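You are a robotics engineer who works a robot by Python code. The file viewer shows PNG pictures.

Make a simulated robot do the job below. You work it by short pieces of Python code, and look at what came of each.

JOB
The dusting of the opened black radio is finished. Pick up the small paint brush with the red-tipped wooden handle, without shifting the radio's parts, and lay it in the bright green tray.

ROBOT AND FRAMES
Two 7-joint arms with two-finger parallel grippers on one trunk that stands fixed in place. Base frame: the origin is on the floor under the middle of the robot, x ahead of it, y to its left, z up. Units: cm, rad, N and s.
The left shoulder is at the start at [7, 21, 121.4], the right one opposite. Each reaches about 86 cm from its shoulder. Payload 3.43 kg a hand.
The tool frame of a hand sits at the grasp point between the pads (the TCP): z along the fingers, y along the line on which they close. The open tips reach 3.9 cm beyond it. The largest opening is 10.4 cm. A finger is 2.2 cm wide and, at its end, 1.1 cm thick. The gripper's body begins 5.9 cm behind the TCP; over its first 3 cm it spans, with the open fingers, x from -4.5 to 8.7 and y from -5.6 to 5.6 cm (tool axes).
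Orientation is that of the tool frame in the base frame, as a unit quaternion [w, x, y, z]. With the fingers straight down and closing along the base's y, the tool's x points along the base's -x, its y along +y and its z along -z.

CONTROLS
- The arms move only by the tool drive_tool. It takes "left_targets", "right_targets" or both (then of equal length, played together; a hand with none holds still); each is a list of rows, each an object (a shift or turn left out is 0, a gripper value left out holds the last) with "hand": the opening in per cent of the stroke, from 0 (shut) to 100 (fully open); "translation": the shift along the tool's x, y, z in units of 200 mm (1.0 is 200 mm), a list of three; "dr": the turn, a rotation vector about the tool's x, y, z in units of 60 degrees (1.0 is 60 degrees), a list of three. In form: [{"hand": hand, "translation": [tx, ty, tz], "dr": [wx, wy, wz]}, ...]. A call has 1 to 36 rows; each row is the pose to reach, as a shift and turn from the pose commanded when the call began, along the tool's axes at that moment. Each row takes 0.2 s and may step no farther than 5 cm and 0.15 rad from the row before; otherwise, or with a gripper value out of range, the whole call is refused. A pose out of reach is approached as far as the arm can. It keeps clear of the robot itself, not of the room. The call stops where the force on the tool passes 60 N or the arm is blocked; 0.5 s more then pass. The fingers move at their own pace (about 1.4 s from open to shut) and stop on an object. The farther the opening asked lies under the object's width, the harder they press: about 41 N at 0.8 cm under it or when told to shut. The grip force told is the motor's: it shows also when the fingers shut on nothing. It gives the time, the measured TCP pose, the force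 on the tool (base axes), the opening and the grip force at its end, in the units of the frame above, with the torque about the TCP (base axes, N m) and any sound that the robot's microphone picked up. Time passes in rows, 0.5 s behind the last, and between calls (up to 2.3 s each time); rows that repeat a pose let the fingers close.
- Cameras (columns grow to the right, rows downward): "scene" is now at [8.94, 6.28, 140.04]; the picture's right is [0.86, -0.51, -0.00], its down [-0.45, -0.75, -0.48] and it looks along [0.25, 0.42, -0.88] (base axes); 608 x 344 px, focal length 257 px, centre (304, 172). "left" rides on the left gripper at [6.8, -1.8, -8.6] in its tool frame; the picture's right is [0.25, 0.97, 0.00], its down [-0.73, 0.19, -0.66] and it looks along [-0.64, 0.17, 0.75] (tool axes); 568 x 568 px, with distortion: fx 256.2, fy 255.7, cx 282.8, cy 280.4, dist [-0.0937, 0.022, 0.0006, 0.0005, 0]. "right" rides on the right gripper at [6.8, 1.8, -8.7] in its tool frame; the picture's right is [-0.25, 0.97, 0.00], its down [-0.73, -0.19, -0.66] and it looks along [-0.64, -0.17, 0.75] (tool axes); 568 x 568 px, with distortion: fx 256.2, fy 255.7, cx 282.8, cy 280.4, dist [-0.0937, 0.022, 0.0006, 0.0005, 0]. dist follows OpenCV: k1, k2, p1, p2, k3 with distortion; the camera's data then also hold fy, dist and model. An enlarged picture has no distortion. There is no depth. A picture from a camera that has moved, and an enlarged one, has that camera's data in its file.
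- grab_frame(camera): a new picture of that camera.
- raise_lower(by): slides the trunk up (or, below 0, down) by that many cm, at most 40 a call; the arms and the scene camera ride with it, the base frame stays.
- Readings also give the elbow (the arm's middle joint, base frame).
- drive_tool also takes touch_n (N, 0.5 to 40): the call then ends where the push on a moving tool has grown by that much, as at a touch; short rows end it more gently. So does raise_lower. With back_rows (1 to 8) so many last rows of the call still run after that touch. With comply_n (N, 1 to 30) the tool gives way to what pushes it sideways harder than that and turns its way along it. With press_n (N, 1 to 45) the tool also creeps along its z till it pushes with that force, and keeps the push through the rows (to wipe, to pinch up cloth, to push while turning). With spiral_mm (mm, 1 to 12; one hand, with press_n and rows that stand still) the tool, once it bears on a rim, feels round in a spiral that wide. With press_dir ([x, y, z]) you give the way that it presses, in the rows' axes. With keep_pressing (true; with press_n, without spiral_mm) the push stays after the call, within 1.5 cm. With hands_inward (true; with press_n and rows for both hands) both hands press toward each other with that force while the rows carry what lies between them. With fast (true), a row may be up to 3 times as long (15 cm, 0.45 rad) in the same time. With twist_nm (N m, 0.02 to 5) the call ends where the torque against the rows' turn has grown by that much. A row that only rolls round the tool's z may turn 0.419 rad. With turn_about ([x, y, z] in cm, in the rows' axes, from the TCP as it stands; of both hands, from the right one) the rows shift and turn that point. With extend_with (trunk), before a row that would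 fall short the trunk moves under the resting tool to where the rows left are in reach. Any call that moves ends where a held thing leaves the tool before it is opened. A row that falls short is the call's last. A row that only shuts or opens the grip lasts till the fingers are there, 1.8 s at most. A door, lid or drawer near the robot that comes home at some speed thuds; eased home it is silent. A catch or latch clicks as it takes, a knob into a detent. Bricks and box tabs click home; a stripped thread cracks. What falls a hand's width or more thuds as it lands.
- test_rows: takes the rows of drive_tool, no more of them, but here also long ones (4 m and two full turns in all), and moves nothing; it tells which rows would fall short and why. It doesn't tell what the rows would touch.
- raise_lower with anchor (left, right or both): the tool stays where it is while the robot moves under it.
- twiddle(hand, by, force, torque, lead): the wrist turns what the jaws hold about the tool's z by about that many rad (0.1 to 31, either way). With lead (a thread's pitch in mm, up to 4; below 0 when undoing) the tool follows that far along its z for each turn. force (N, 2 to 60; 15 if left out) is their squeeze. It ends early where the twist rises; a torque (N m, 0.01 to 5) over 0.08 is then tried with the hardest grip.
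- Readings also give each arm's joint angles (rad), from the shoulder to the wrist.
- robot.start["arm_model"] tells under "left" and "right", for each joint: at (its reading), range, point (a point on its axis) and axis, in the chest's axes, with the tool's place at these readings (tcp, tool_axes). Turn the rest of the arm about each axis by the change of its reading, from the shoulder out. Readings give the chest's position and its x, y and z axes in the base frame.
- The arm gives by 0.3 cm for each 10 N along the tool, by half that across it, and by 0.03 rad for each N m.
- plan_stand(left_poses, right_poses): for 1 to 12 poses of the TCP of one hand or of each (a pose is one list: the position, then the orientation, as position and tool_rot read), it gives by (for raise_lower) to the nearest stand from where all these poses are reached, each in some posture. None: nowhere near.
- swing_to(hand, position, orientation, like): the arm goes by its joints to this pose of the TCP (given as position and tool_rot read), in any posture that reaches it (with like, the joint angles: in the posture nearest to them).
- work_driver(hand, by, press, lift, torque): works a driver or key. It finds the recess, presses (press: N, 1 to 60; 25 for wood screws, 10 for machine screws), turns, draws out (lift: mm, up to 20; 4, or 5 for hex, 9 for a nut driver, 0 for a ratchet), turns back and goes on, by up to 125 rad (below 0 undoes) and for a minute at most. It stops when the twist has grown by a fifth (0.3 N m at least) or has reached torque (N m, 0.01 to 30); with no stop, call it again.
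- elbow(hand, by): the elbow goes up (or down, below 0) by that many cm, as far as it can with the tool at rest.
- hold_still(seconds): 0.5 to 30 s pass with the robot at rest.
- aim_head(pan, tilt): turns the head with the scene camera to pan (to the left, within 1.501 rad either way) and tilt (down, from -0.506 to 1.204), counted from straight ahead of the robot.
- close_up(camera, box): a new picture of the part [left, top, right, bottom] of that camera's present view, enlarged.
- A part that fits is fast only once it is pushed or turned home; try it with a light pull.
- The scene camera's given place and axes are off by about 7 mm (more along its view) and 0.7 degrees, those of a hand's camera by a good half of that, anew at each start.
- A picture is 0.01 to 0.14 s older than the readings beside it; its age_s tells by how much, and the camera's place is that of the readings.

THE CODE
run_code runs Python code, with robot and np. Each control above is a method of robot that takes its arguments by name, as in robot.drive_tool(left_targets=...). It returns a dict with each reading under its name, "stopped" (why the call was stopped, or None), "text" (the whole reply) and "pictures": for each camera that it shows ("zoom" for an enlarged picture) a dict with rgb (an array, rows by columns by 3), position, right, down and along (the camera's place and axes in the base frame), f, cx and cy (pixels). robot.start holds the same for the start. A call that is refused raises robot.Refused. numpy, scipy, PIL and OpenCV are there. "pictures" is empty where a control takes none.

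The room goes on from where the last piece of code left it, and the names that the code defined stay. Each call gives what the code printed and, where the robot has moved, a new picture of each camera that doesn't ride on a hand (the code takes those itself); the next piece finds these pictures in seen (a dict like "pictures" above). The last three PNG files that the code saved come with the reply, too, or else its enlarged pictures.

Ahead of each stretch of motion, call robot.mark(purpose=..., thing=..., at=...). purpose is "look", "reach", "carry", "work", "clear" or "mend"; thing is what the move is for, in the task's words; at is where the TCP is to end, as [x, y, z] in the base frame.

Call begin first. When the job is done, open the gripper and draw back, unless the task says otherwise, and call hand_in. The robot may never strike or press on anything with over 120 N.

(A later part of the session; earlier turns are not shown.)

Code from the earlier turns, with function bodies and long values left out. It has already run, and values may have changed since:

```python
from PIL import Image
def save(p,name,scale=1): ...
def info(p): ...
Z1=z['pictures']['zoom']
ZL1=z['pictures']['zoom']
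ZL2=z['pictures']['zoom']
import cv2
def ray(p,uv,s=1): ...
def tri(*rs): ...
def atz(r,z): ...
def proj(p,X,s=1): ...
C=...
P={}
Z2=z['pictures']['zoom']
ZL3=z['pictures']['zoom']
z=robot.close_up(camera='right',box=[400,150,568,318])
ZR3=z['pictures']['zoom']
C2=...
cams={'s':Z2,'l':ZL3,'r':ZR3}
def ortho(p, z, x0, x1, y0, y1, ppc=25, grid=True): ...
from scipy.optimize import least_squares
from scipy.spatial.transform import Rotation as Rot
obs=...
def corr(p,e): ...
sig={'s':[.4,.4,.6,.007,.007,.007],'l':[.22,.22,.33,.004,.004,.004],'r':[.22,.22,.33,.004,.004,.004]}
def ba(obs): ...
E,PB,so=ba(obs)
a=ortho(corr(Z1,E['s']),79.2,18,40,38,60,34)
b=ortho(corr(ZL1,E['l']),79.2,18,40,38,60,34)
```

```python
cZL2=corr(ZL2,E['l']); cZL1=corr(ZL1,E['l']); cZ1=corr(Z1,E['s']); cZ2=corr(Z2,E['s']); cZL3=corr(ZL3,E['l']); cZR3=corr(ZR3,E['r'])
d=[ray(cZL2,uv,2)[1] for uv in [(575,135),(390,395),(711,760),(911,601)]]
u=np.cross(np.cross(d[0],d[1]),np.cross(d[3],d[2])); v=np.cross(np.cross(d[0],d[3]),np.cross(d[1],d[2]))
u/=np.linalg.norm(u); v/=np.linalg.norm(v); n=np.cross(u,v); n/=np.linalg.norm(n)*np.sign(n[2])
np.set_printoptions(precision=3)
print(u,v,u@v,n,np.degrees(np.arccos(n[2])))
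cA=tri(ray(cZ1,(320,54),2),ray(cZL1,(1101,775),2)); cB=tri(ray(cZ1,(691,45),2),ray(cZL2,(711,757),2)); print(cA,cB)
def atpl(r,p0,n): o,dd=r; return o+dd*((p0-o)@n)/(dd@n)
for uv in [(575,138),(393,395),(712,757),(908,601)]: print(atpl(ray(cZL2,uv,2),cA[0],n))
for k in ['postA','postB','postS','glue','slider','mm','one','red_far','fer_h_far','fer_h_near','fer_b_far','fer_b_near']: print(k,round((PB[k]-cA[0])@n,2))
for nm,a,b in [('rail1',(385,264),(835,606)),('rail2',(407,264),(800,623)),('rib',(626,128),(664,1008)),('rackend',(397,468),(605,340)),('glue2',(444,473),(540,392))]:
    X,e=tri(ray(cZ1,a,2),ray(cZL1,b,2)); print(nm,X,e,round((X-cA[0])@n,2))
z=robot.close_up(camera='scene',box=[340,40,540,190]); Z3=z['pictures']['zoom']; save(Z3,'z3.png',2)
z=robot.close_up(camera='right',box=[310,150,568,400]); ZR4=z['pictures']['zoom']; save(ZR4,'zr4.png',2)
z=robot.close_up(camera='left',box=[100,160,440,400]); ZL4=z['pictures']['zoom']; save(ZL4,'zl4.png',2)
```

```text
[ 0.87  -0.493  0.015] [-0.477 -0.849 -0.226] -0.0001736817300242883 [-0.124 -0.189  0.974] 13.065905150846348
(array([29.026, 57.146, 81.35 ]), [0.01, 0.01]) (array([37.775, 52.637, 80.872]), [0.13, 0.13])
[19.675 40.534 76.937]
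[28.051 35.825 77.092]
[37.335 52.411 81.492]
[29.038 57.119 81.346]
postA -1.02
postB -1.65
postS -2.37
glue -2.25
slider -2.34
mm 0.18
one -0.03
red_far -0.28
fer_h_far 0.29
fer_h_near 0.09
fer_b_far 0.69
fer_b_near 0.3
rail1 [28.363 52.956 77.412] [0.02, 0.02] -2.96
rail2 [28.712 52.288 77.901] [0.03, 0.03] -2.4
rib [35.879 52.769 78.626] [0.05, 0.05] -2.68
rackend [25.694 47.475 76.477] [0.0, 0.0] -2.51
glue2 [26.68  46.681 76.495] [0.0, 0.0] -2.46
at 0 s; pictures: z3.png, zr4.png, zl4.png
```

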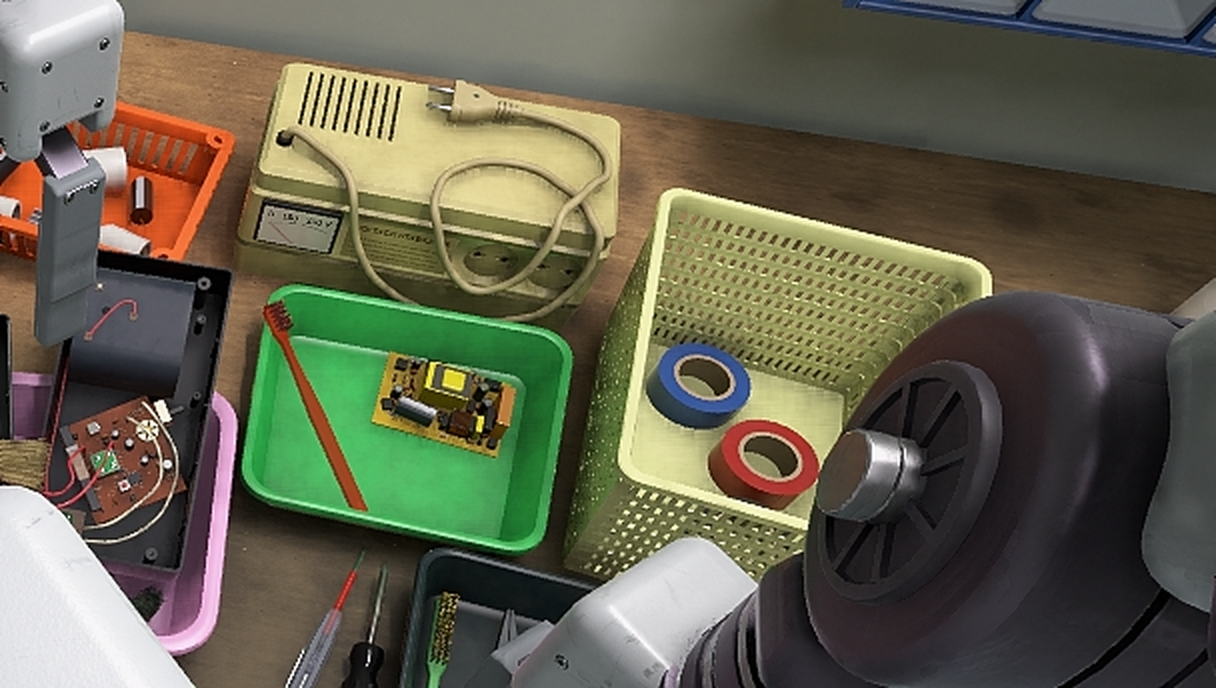

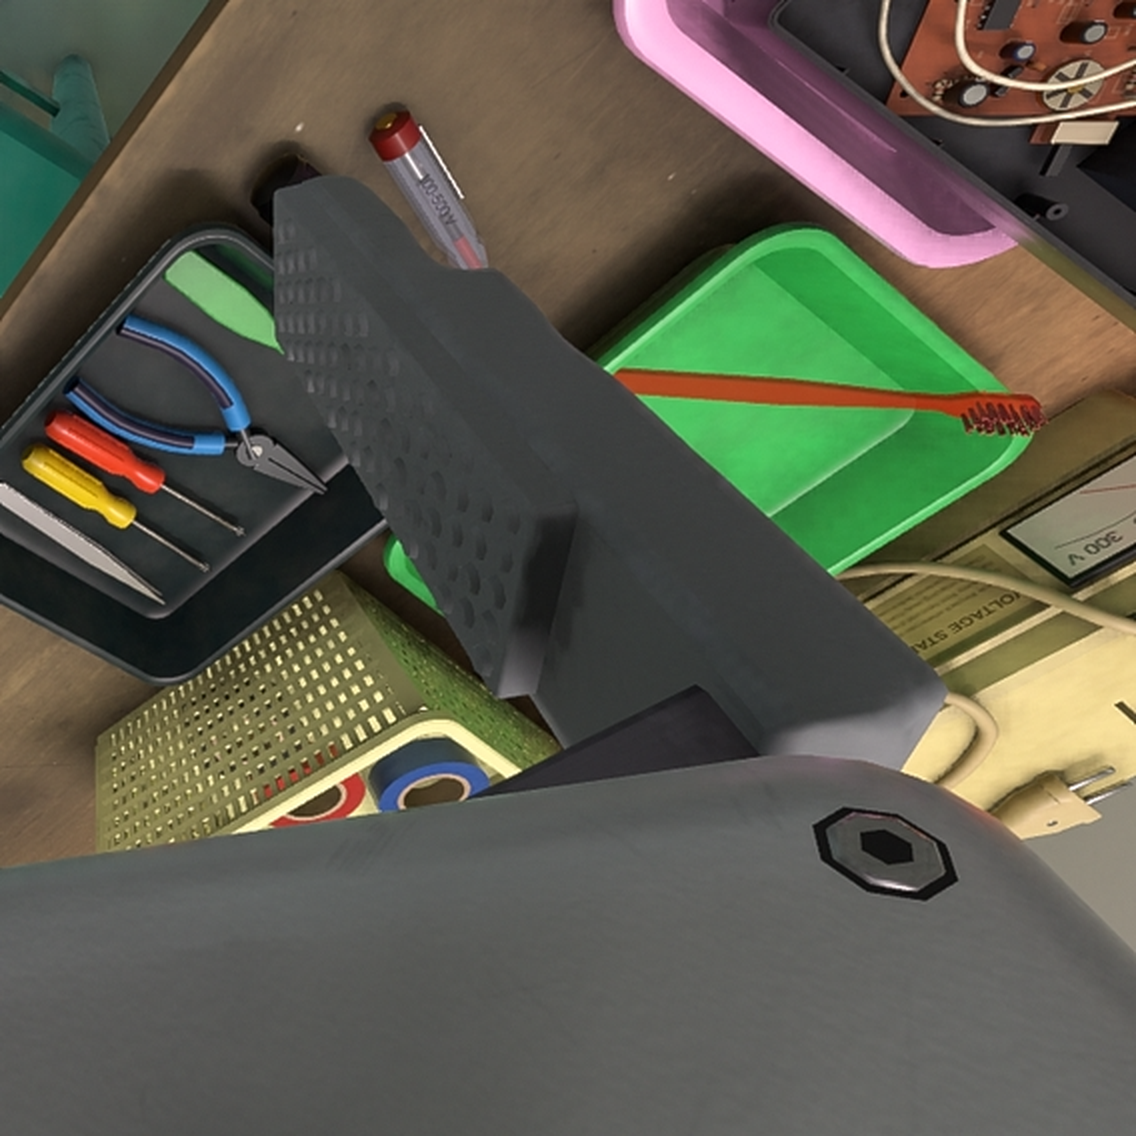

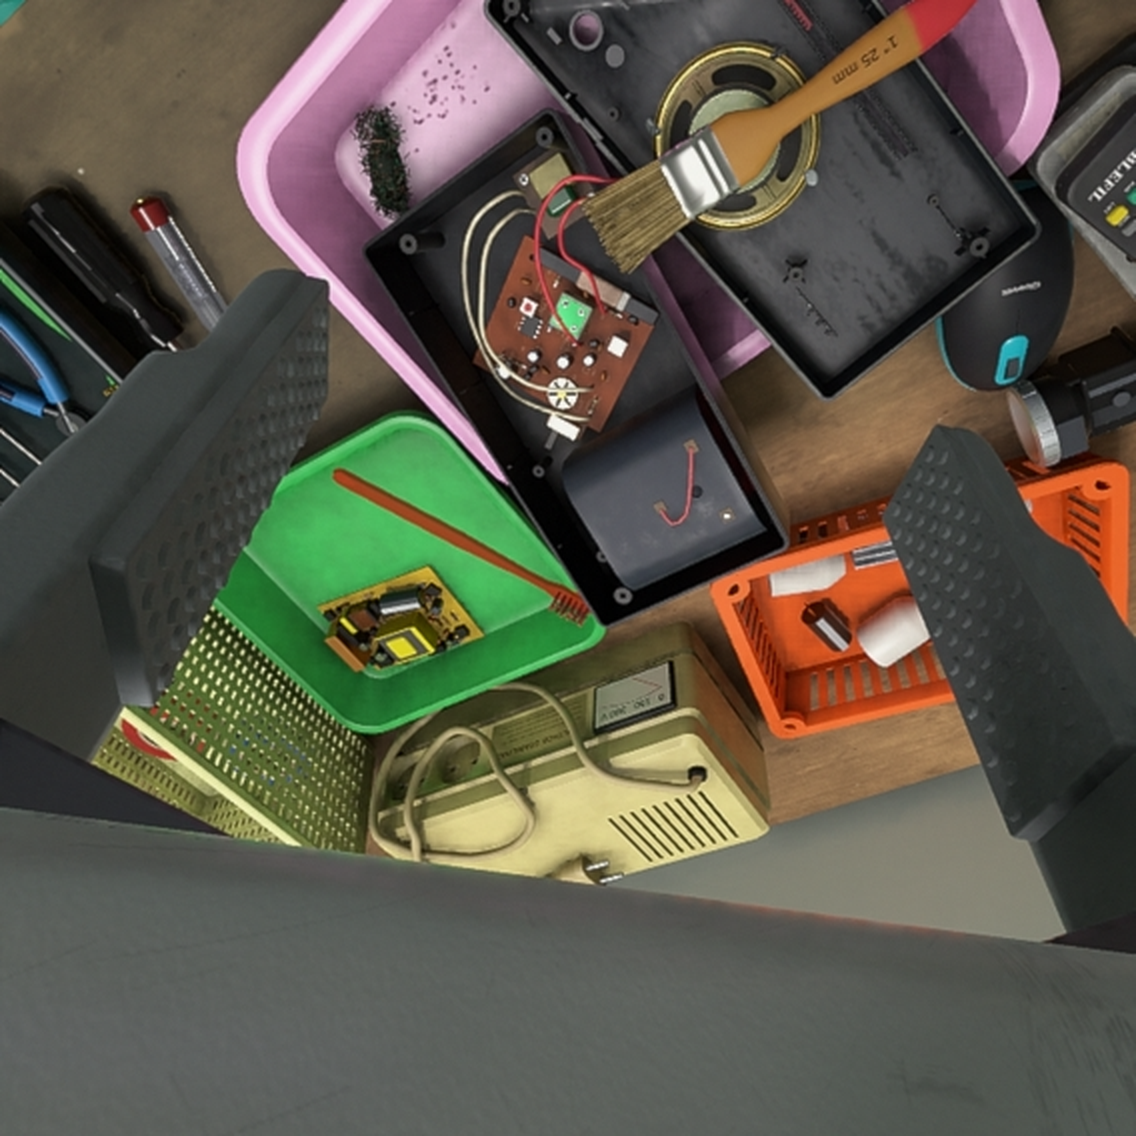

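```python
from scipy.spatial.transform import Slerp
def q2R(q): return Rot.from_quat([q[1],q[2],q[3],q[0]])
def R2q(R): x,y,z,w=R.as_quat(); return [float(w),float(x),float(y),float(z)]
def frame(xd,zd):
    zd=np.array(zd,float); zd/=np.linalg.norm(zd); xd=np.array(xd,float); xd-=zd*(xd@zd); xd/=np.linalg.norm(xd)
    return Rot.from_matrix(np.stack([xd,np.cross(zd,xd),zd],1))
def pose(r): return np.array(r['left_position'],float),q2R(r['left_tool_rot'])
def rows_for(p0,R0,lst):
    out=[]
    for p,R,h in lst:
        row={'translation':(R0.inv().apply(np.array(p)-p0)/20).tolist(),'dr':((R0.inv()*R).as_rotvec()/np.radians(60)).tolist()}
        if h is not None: row['hand']=float(h)
        out.append(row)
    return out
ease=lambda t:t*t*(3-2*t)
def line(p0,R0,p1,R1,N,h0=None,h1=None):
    sl=Slerp([0,1],Rot.concatenate([R0,R1])); L=[]
    for i in range(1,N+1):
        s=ease(i/N); L.append((p0+(p1-p0)*s,sl(s),None if h1 is None else h0+(h1-h0)*min(1,i/(N-2))))
    return L
a=np.array([0.742,-0.67,0]); G=np.array([26.7,48.4,79.2])
Rg=frame(-a,-n); ppre=G+11*n
cur=robot.start; p0,Rs=pose(cur)
rows=rows_for(p0,Rs,line(p0,Rs,ppre,Rg,11,100,33))
print(ppre,Rg.as_matrix())
Rt=frame([-0.1,1,0],[0,0,-1])
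t=robot.test_rows(left_targets=rows+rows_for(p0,Rs,[(G+4.5*n,Rg,None),(G+16*n,Rg,None),([56.5,35,94],Rt,None),([56.5,35,78.5],Rt,None)])); print(t['text'])
print(robot.plan_stand(left_poses=[list(G+4.5*n)+R2q(Rg),[56.5,35,78.5]+R2q(Rt)])['text'])
cZ3=corr(Z3,E['s']); cZR4=corr(ZR4,E['r']); cZL4=corr(ZL4,E['l'])
print('basket corner',tri(ray(cZ3,(626,475),2),ray(cZR4,(432,712),2)))
print('stab top',tri(ray(cZ3,(284,139),2),ray(cZL4,(697,773),2)))
print('radio corner',tri(ray(cZ3,(232,270),2),ray(cZL4,(608,625),2)))
```

```text
[25.333 46.323 89.915] [[-0.747  0.653  0.124]
 [ 0.664  0.723  0.189]
 [ 0.033  0.224 -0.974]]
left hand would fall short: row 15 (row 15: joint 1, 2 at its end (1 is at the shoulder); short by 13.6 cm and 0.0 rad; another posture of the arm reaches the last pose; with extend_with the robot looks for a place from which the rows are in reach)
by: -10.0
basket corner (array([60.822, 21.119, 84.072]), [0.13, 0.13])
stab top (array([61.856, 54.503, 83.727]), [0.03, 0.03])
radio corner (array([51.113, 46.237, 83.702]), [0.09, 0.09])
at 0 s; pictures: scene
```

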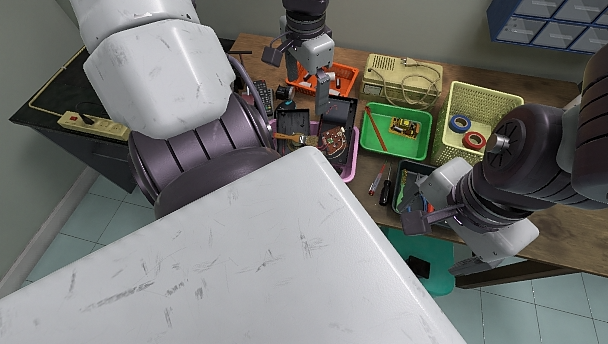

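```python
AM=robot.start['arm_model']['left']; q_at=np.array(AM['at']); lim=np.array(AM['range'])
def fk(q):
    Rm=np.eye(3); t=np.zeros(3); pts=[]
    for i in range(7):
        p=np.array(AM['point'][i]); ax=np.array(AM['axis'][i]); pts.append(Rm@p+t)
        Ri=Rot.from_rotvec(ax/np.linalg.norm(ax)*(q[i]-q_at[i])).as_matrix()
        t=t+Rm@(p-Ri@p); Rm=Rm@Ri
    return Rm@np.array(AM['tcp'])+t, Rm@np.array(AM['tool_axes']).T, pts
ch=np.array(robot.start['chest position']); CA=np.array(robot.start['chest axes']).T
def ik(q0,p,R,dz):
    pc=CA.T@(np.array(p)-ch-[0,0,dz]); Rc=CA.T@R.as_matrix()
    def f(q):
        pp,RR,_=fk(q); return np.r_[pp-pc,30*Rot.from_matrix(RR@Rc.T).as_rotvec(),0.5*(q-q0)]
    s=least_squares(f,np.clip(q0,lim[:,0]+.031,lim[:,1]-.031),bounds=(lim[:,0]+.03,lim[:,1]-.03))
    return s.x,np.linalg.norm(s.fun[:6])
for dz in (-10,-14,-18,-22,-26):
    q=q_at.copy(); pp,RR=p0+[0,0,dz],Rs; print('dz',dz)
    for p,R in [(ppre,Rg),(G+4.5*n,Rg),(G+14*n,Rg),(np.array([56.5,35,92]),Rt),(np.array([56.5,35,78.5]),Rt)]:
        for pi,Ri,_ in line(pp,RR,p,R,8): q,e=ik(q,pi,Ri,dz)
        pp,RR=p,R; print('  ',p.round(1),q.round(2),round(e,2),(fk(q)[2][3]+ch+[0,0,dz]).round(0))
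```

```text
dz -10
   [25.3 46.3 89.9] [-0.23  2.54 -0.73  2.48 -0.29 -0.15  1.51] 0.46 [ 16.  43. 138.]
   [26.1 47.6 83.6] [-0.45  2.39 -0.67  2.41 -0.23 -0.33  1.49] 0.0 [ 20.  46. 133.]
   [25.  45.8 92.8] [-0.06  2.54 -0.68  2.48 -0.45 -0.02  1.53] 1.12 [ 11.  43. 139.]
   [56.5 35.  92. ] [-1.01  2.54  0.68  1.41 -1.1   0.53  0.82] 0.01 [ 34.  39. 126.]
   [56.5 35.  78.5] [-1.12  2.54  0.42  1.55 -0.65  0.36  1.02] 2.98 [ 35.  40. 122.]
dz -14
   [25.3 46.3 89.9] [-0.01  2.54 -0.65  2.48 -0.5   0.01  1.54] 0.53 [ 10.  43. 136.]
   [26.1 47.6 83.6] [-0.24  2.41 -0.67  2.44 -0.39 -0.21  1.51] 0.0 [ 15.  46. 131.]
   [25.  45.8 92.8] [ 0.13  2.54 -0.58  2.48 -0.64  0.13  1.56] 0.84 [  6.  42. 136.]
   [56.5 35.  92. ] [-0.97  2.54  0.76  1.36 -1.24  0.56  0.75] 0.02 [ 33.  39. 123.]
   [56.5 35.  78.5] [-1.12  2.54  0.54  1.48 -0.82  0.42  0.95] 1.03 [ 35.  40. 118.]
dz -18
   [25.3 46.3 89.9] [ 0.17  2.54 -0.56  2.48 -0.69  0.16  1.56] 0.13 [  5.  42. 132.]
   [26.1 47.6 83.6] [-0.01  2.4  -0.61  2.46 -0.62 -0.07  1.54] 0.0 [ 10.  46. 128.]
   [25.  45.8 92.8] [ 0.28  2.54 -0.47  2.48 -0.81  0.28  1.57] 0.1 [  2.  42. 132.]
   [56.5 35.  92. ] [-0.96  2.54  0.89  1.27 -1.44  0.55  0.63] 0.09 [ 33.  39. 119.]
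   [56.5 35.  78.5] [-1.12  2.52  0.7   1.41 -1.03  0.44  0.85] 0.0 [ 35.  40. 114.]
dz -22
   [25.3 46.3 89.9] [ 0.41  2.32 -0.28  2.46 -1.17  0.35  1.58] 0.0 [  0.  48. 122.]
   [26.1 47.6 83.6] [ 0.35  2.16 -0.4   2.46 -1.17  0.12  1.58] 0.0 [  3.  51. 118.]
   [25.  45.8 92.8] [ 0.44  2.38 -0.23  2.44 -1.18  0.46  1.56] 0.0 [ -1.  46. 124.]
   [56.5 35.  92. ] [-0.86  2.54  0.84  1.3  -1.44  0.61  0.63] 1.34 [ 31.  39. 118.]
   [56.5 35.  78.5] [-1.12  2.48  0.89  1.37 -1.26  0.42  0.75] 0.0 [ 34.  41. 111.]
dz -26
   [25.3 46.3 89.9] [ 0.44  2.39 -0.22  2.39 -1.19  0.49  1.52] 0.0 [ -1.  46. 120.]
   [26.1 47.6 83.6] [ 0.39  2.25 -0.33  2.43 -1.18  0.26  1.55] 0.0 [  2.  49. 116.]
   [25.  45.8 92.8] [ 0.45  2.45 -0.18  2.36 -1.21  0.58  1.49] 0.0 [ -2.  44. 121.]
   [56.5 35.  92. ] [-0.77  2.54  0.8   1.32 -1.44  0.66  0.62] 2.78 [ 30.  39. 116.]
   [56.5 35.  78.5] [-1.05  2.49  0.89  1.34 -1.33  0.47  0.71] 0.0 [ 34.  40. 109.]
at 0 s; pictures: none, as the robot has not moved
```

```python
F=np.array([31.1,44.4,79.3]); Rt=frame([-0.1,1,0],[0,0,-1])
for dz in (12,15,18,21):
    U=np.array([0,0,dz])
    L=[(p0+U,Rs,None),(F+10*n+U,Rg,None),(F+4.5*n+U,Rg,None),(F+12*n+U,Rg,None),(np.array([57.6,31.3,90])+U,Rt,None),(np.array([57.6,31.3,84])+U,Rt,None),(np.array([57.6,31.3,78.3])+U,Rt,None),(np.array([56,32,92])+U,Rt,None)]
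    print(dz,robot.test_rows(left_targets=rows_for(p0,Rs,L))['text'])
z=robot.close_up(camera='scene',box=[265,20,365,125]); Z4=z['pictures']['zoom']; save(Z4,'z4.png',2)
z=robot.close_up(camera='left',box=[100,170,230,330]); ZF1=z['pictures']['zoom']; save(ZF1,'zf1.png',2)
z=robot.close_up(camera='left',box=[340,220,470,380]); ZF2=z['pictures']['zoom']; save(ZF2,'zf2.png',2)
```

```text
12 left hand would fall short: row 6, 7 (row 6: joint 1, 2 at its end (1 is at the shoulder); short by 1.0 cm and 0.0 rad; another posture of the arm reaches the last pose; with extend_with the robot looks for a place from which the rows are in reach)
15 left hand would fall short: row 7 (row 7: joint 1, 2 at its end (1 is at the shoulder); short by 3.8 cm and 0.0 rad; another posture of the arm reaches the last pose; with extend_with the robot looks for a place from which the rows are in reach)
18 left hand would fall short: row 7 (row 7: joint 1, 2 at its end (1 is at the shoulder); short by 0.7 cm and 0.0 rad; another posture of the arm reaches the last pose; with extend_with the robot looks for a place from which the rows are in reach)
21 left hand would fall short: row 5, 6, 8 (row 5: joint 2, 5 at its end (1 is at the shoulder); short by 1.5 cm and 0.035 rad; another posture of the arm reaches the last pose; with extend_with the robot looks for a place from which the rows are in reach)
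at 0 s; pictures: scene, z4.png, zf1.png, zf2.png
```

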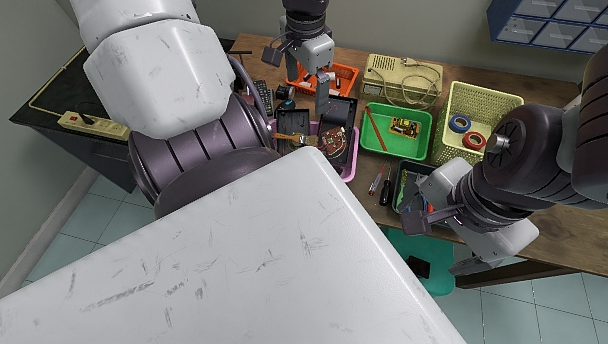

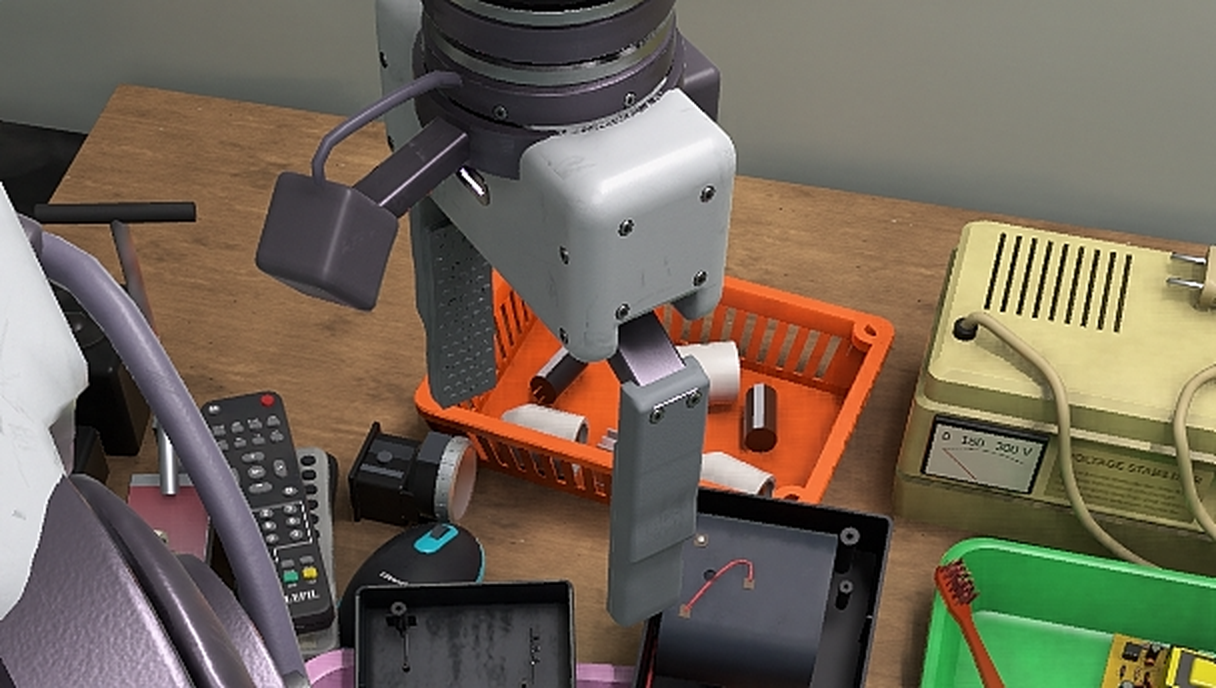

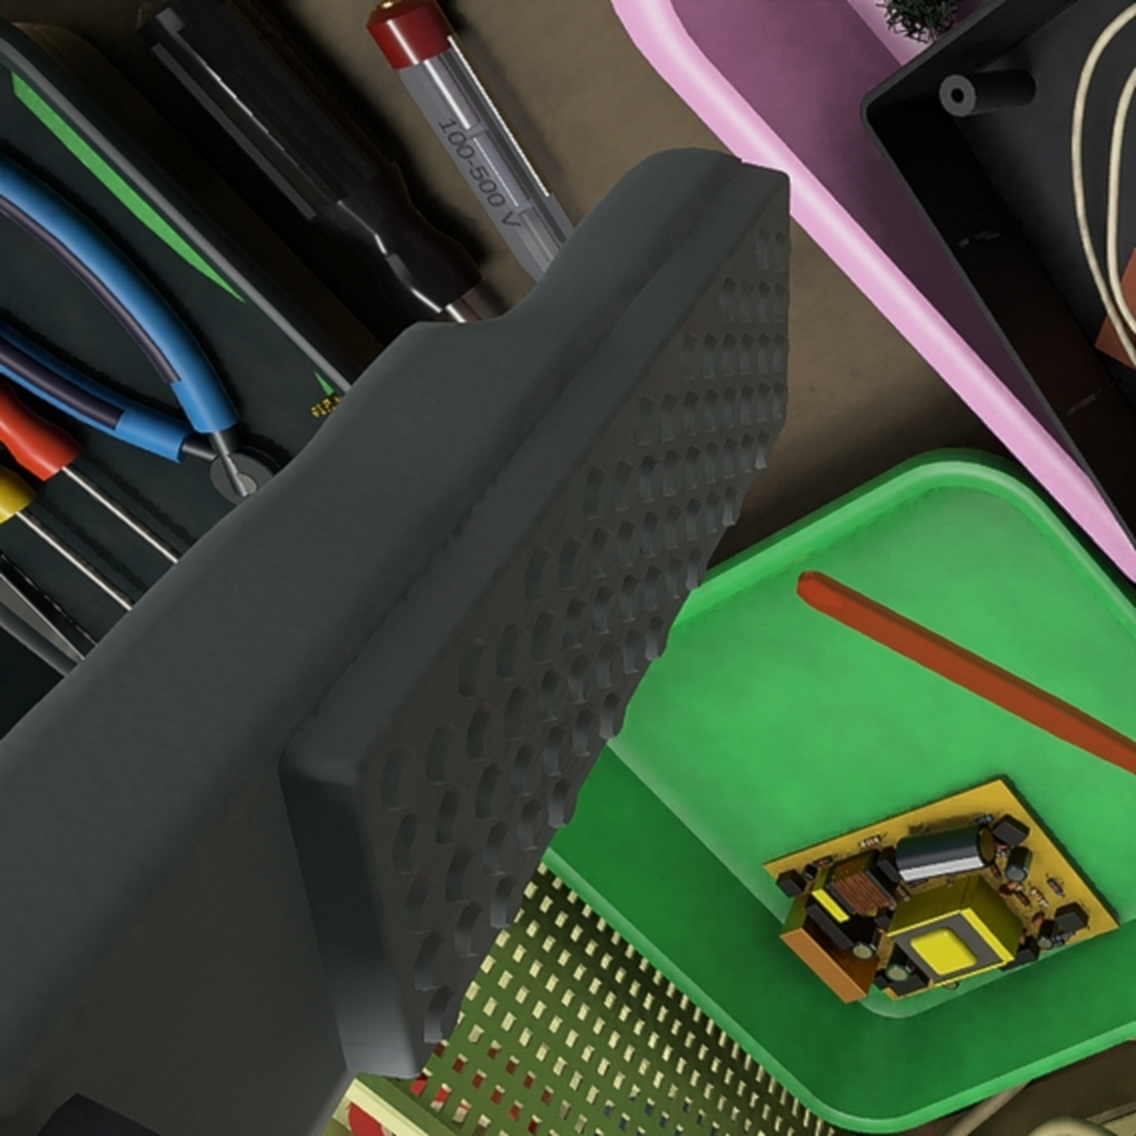

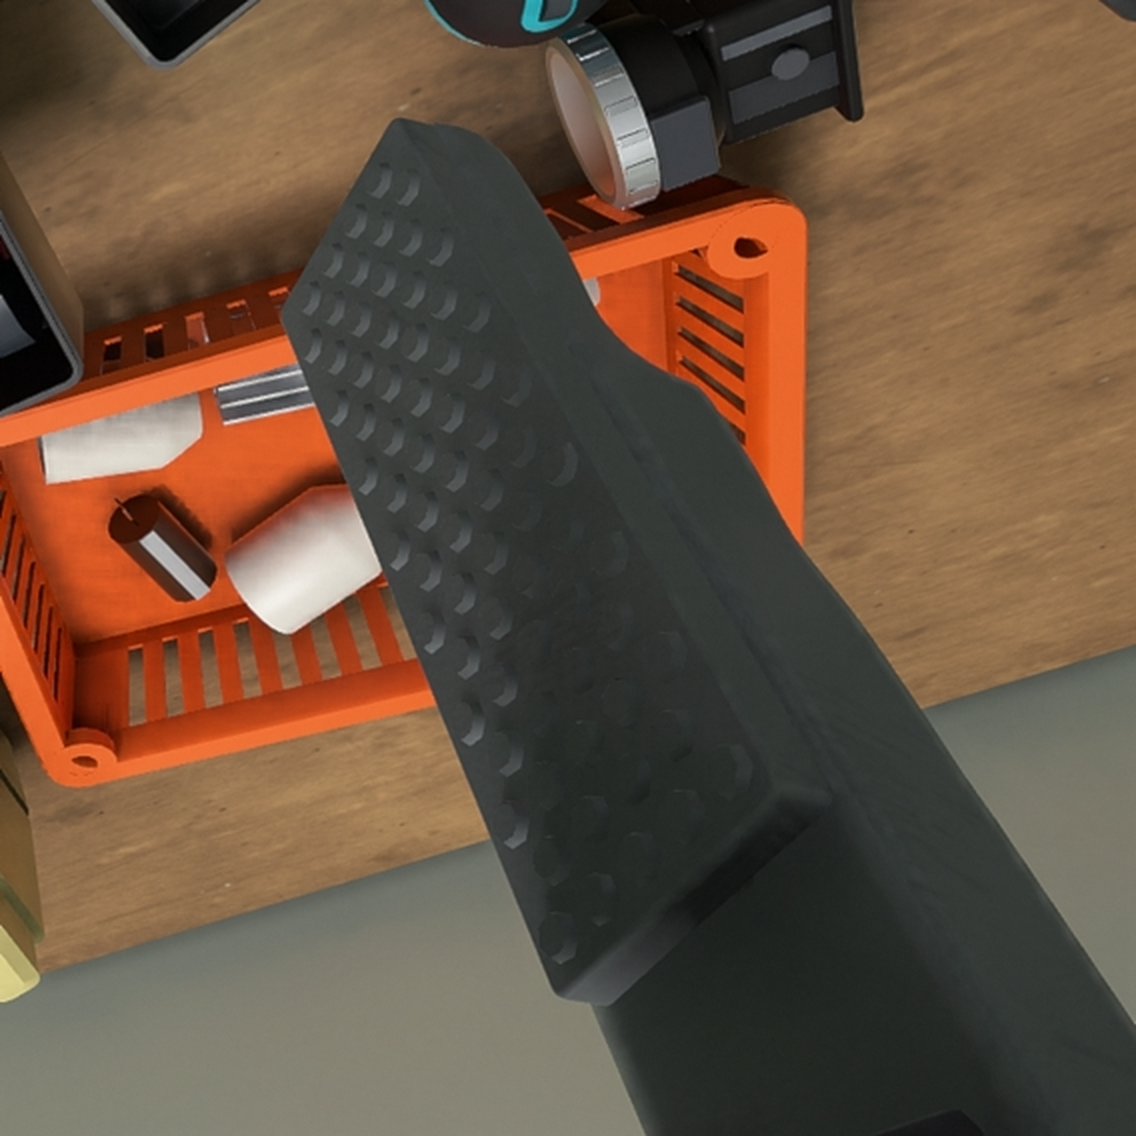

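```python
for dz in (17,18,19,20):
  for lean in (0,3,6):
    U=np.array([0,0,dz]); tl=np.tan(np.radians(lean)); Rt=frame([-0.1,1,0],[tl,0.1*tl,-1])
    L=[(p0+U,Rs,None),(F+10*n+U,Rg,None),(F+4.5*n+U,Rg,None),(F+12*n+U,Rg,None),(np.array([57,31.3,88])+U,Rt,None),(np.array([57.6,31.3,84])+U,Rt,None),(np.array([57.6,31.3,77.6])+U,Rt,None),(np.array([56,32,92])+U,Rt,None)]
    print(dz,lean,robot.test_rows(left_targets=rows_for(p0,Rs,L))['text'][:130])
def tool_ray(p,uv,s,pt,Rt_):
    o,d=ray(p,uv,s); return Rt_.inv().apply(o-pt),Rt_.inv().apply(d)
for pic,uvs,y in((ZF1,[(789,177),(785,430),(355,772),(418,1075)],-5.19),(ZF2,[(398,119),(281,318),(778,782),(556,995)],5.19)):
    for uv in uvs: print(y,atpl(tool_ray(pic,uv,2,p0,Rs),np.array([0,y,0]),np.array([0,1,0])),atpl(tool_ray(corr(pic,E['l']),uv,2,p0,Rs),np.array([0,y,0]),np.array([0,1,0])))
```

```text
17 0 left hand would fall short: row 7 (row 7: joint 1, 2 at its end (1 is at the shoulder); short by 2.2 cm and 0.0 rad; another postu
17 3 every row is in reach
17 6 every row is in reach
18 0 left hand would fall short: row 7 (row 7: joint 1, 2 at its end (1 is at the shoulder); short by 1.7 cm and 0.0 rad; another postu
18 3 every row is in reach
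18 6 every row is in reach
19 0 left hand would fall short: row 7 (row 7: joint 1, 2 at its end (1 is at the shoulder); short by 0.9 cm and 0.0 rad; another postu
19 3 every row is in reach
19 6 every row is in reach
20 0 left hand would fall short: row 8 (row 8: joint 2, 5 at its end (1 is at the shoulder); short by 0.9 cm and 0.0 rad; another postu
20 3 every row is in reach
20 6 every row is in reach
-5.19 [ 0.629 -5.19   4.582] [ 0.717 -5.19   4.54 ]
-5.19 [-1.748 -5.19   4.709] [-1.59  -5.19   4.648]
-5.19 [ 0.81  -5.19  -2.797] [ 0.879 -5.19  -2.648]
-5.19 [-1.494 -5.19  -2.718] [-1.363 -5.19  -2.577]
5.19 [1.378 5.19  3.236] [1.234 5.19  3.657]
5.19 [-0.647  5.19   3.191] [-0.817  5.19   3.619]
5.19 [ 1.357  5.19  -3.246] [ 1.213  5.19  -2.9  ]
5.19 [-0.675  5.19  -3.288] [-0.844  5.19  -2.939]
at 0 s; pictures: scene
```

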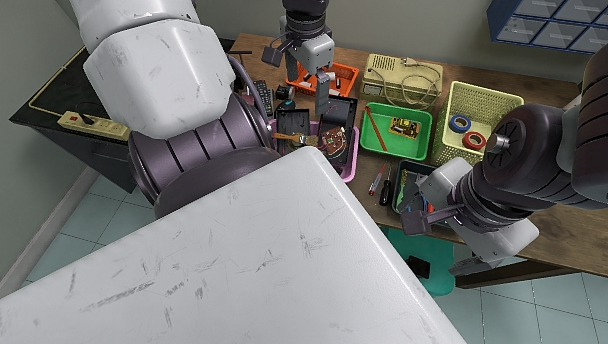

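```python
ppre=F+10.5*n
robot.mark(purpose='reach',thing='small paint brush',at=ppre.round(1).tolist())
cur=robot.raise_lower(by=-19,anchor='left'); print(cur['text'])
pc,Rc=pose(cur)
rows=rows_for(pc,Rc,line(pc,Rc,ppre,Rg,10,100,42))
tl=np.tan(np.radians(3)); Rt=frame([-0.1,1,0],[tl,0.1*tl,-1])
t=robot.test_rows(left_targets=rows+rows_for(pc,Rc,[(F+4*n,Rg,None),(F+12*n,Rg,None),([57,31.3,88],Rt,None),([57.6,31.3,77.6],Rt,None)])); print(t['text'])
if cur['stopped'] is None and 'every row' in t['text']:
    cur=robot.drive_tool(left_targets=rows); print(cur['text'])
    cmd=(ppre,Rg); pre=cur
    L1=robot.grab_frame(camera='left')['pictures']['left']; save(L1,'l1.png',2)
    ZP1=robot.close_up(camera='left',box=[190,110,390,310])['pictures']['zoom']; save(ZP1,'zp1.png',2)
```

```text
clock: 3.2
left_position: [30.03, 41.3, 104.15]
left_tool_rot: [0.0, 0.001, 1.0, -0.001]
left_ft_force: [0.8, 1.0, 0.3]
left_ft_torque: [0.0, -0.02, -0.05]
left_opening: 10.38
left_grasp_force: 0.0
left_joint angles: [0.19, 2.531, 0.009, 2.093, -1.176, 0.916, 2.194]
left_elbow: [4.52, 41.29, 131.72]
right_position: [30.38, 4.9, 85.27]
right_tool_rot: [0.0, 0.0, 1.0, 0.0]
right_ft_force: [0.0, 0.7, 0.3]
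right_ft_torque: [-0.01, 0.01, 0.0]
right_opening: 10.38
right_grasp_force: 0.1
right_joint angles: [2.084, -0.052, -1.648, 2.204, -1.171, 0.346, -2.405]
right_elbow: [38.02, -16.08, 119.73]
trunk travel left (down, up): [-51.9, 42.1]
chest position: [0.34, 0.17, 102.41]
chest axes: [[1.0, 0.0, -0.0026], [0.0, 1.0, -0.0017], [0.0026, 0.0017, 1.0]]
head pan, tilt: [1.033, 1.063]
every row is in reach
clock: 6.4
left_position: [29.82, 42.41, 89.62]
left_tool_rot: [0.024, 0.356, 0.928, 0.109]
left_ft_force: [-0.8, 0.2, -0.3]
left_ft_torque: [-0.01, 0.01, 0.0]
left_opening: 4.34
left_grasp_force: 0.0
left_joint angles: [0.084, 2.251, -0.007, 2.506, -1.138, 0.243, 1.834]
left_elbow: [8.2, 48.66, 124.8]
right_position: [30.51, 4.97, 85.27]
right_tool_rot: [0.0, 0.0, 1.0, -0.001]
right_ft_force: [-0.5, -0.2, 0.4]
right_ft_torque: [-0.03, -0.02, -0.02]
right_opening: 10.38
right_grasp_force: 0.1
right_joint angles: [2.082, -0.051, -1.649, 2.206, -1.171, 0.344, -2.405]
right_elbow: [38.02, -16.08, 119.73]
left joints allow a turn about the tool's z of: [4.712, -1.222]
trunk travel left (down, up): [-51.9, 42.1]
chest position: [0.33, 0.19, 102.39]
chest axes: [[1.0, 0.0, -0.0024], [0.0, 1.0, -0.002], [0.0024, 0.002, 1.0]]
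head pan, tilt: [1.033, 1.063]
at 6 s; pictures: scene, l1.png, zp1.png
```

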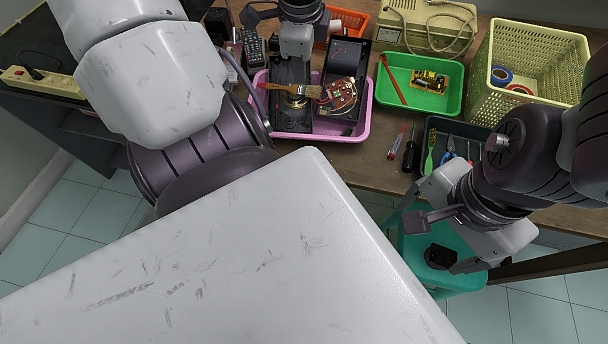

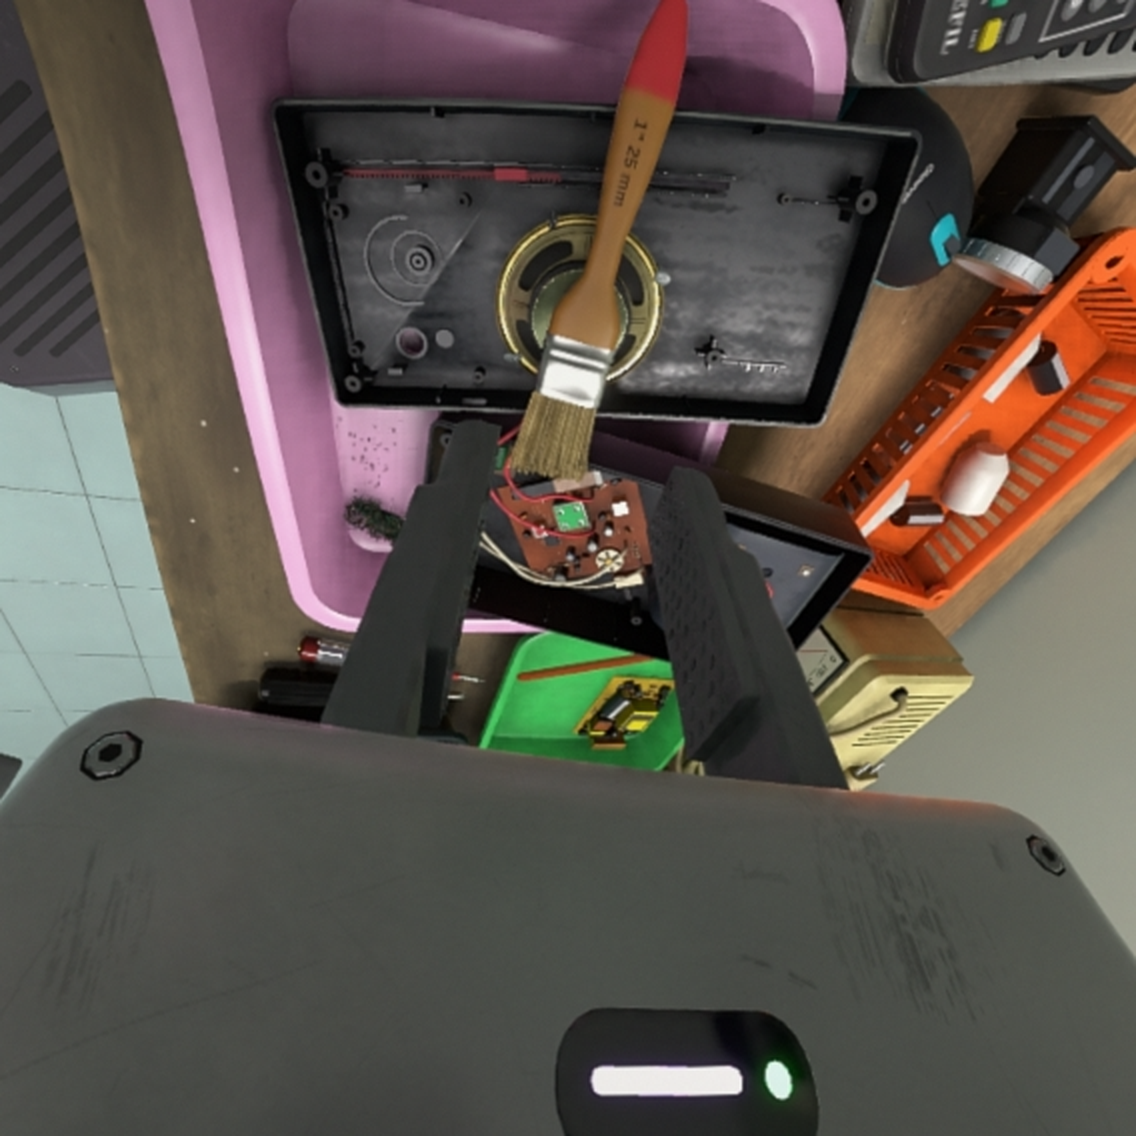

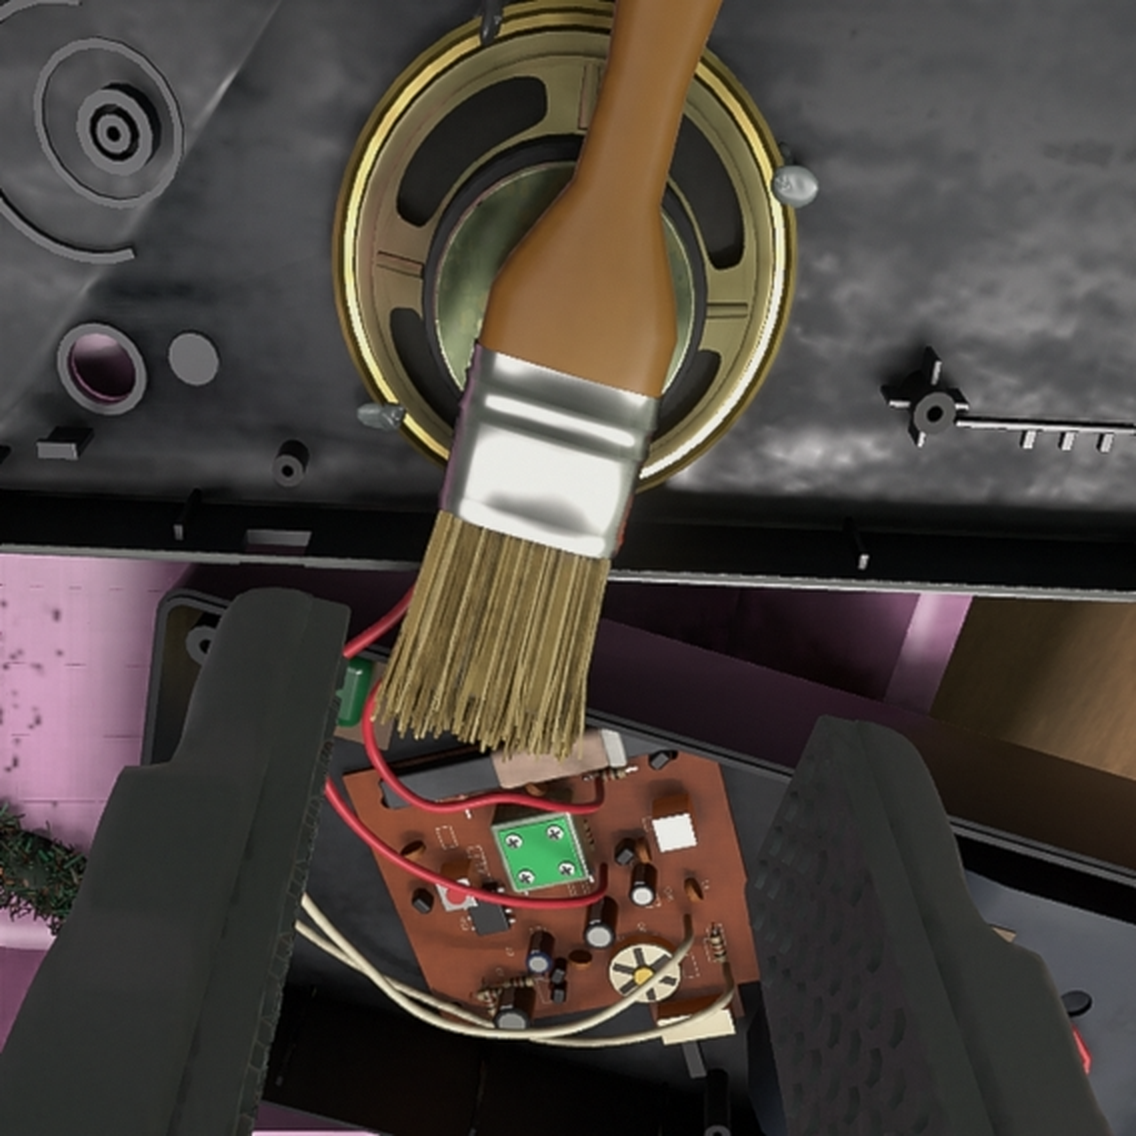

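```python
Z5=robot.close_up(camera='scene',box=[250,62,351,119])['pictures']['zoom']; save(Z5,'z5.png',2)
ZP2=robot.close_up(camera='left',box=[200,20,460,260])['pictures']['zoom']; save(ZP2,'zp2.png',2)
Z6=robot.close_up(camera='scene',box=[355,45,475,122])['pictures']['zoom']; save(Z6,'z6.png',2)
Zref=robot.close_up(camera='scene',box=[230,30,430,150])['pictures']['zoom']
```

```text
at 6 s; pictures: z5.png, zp2.png, z6.png
```

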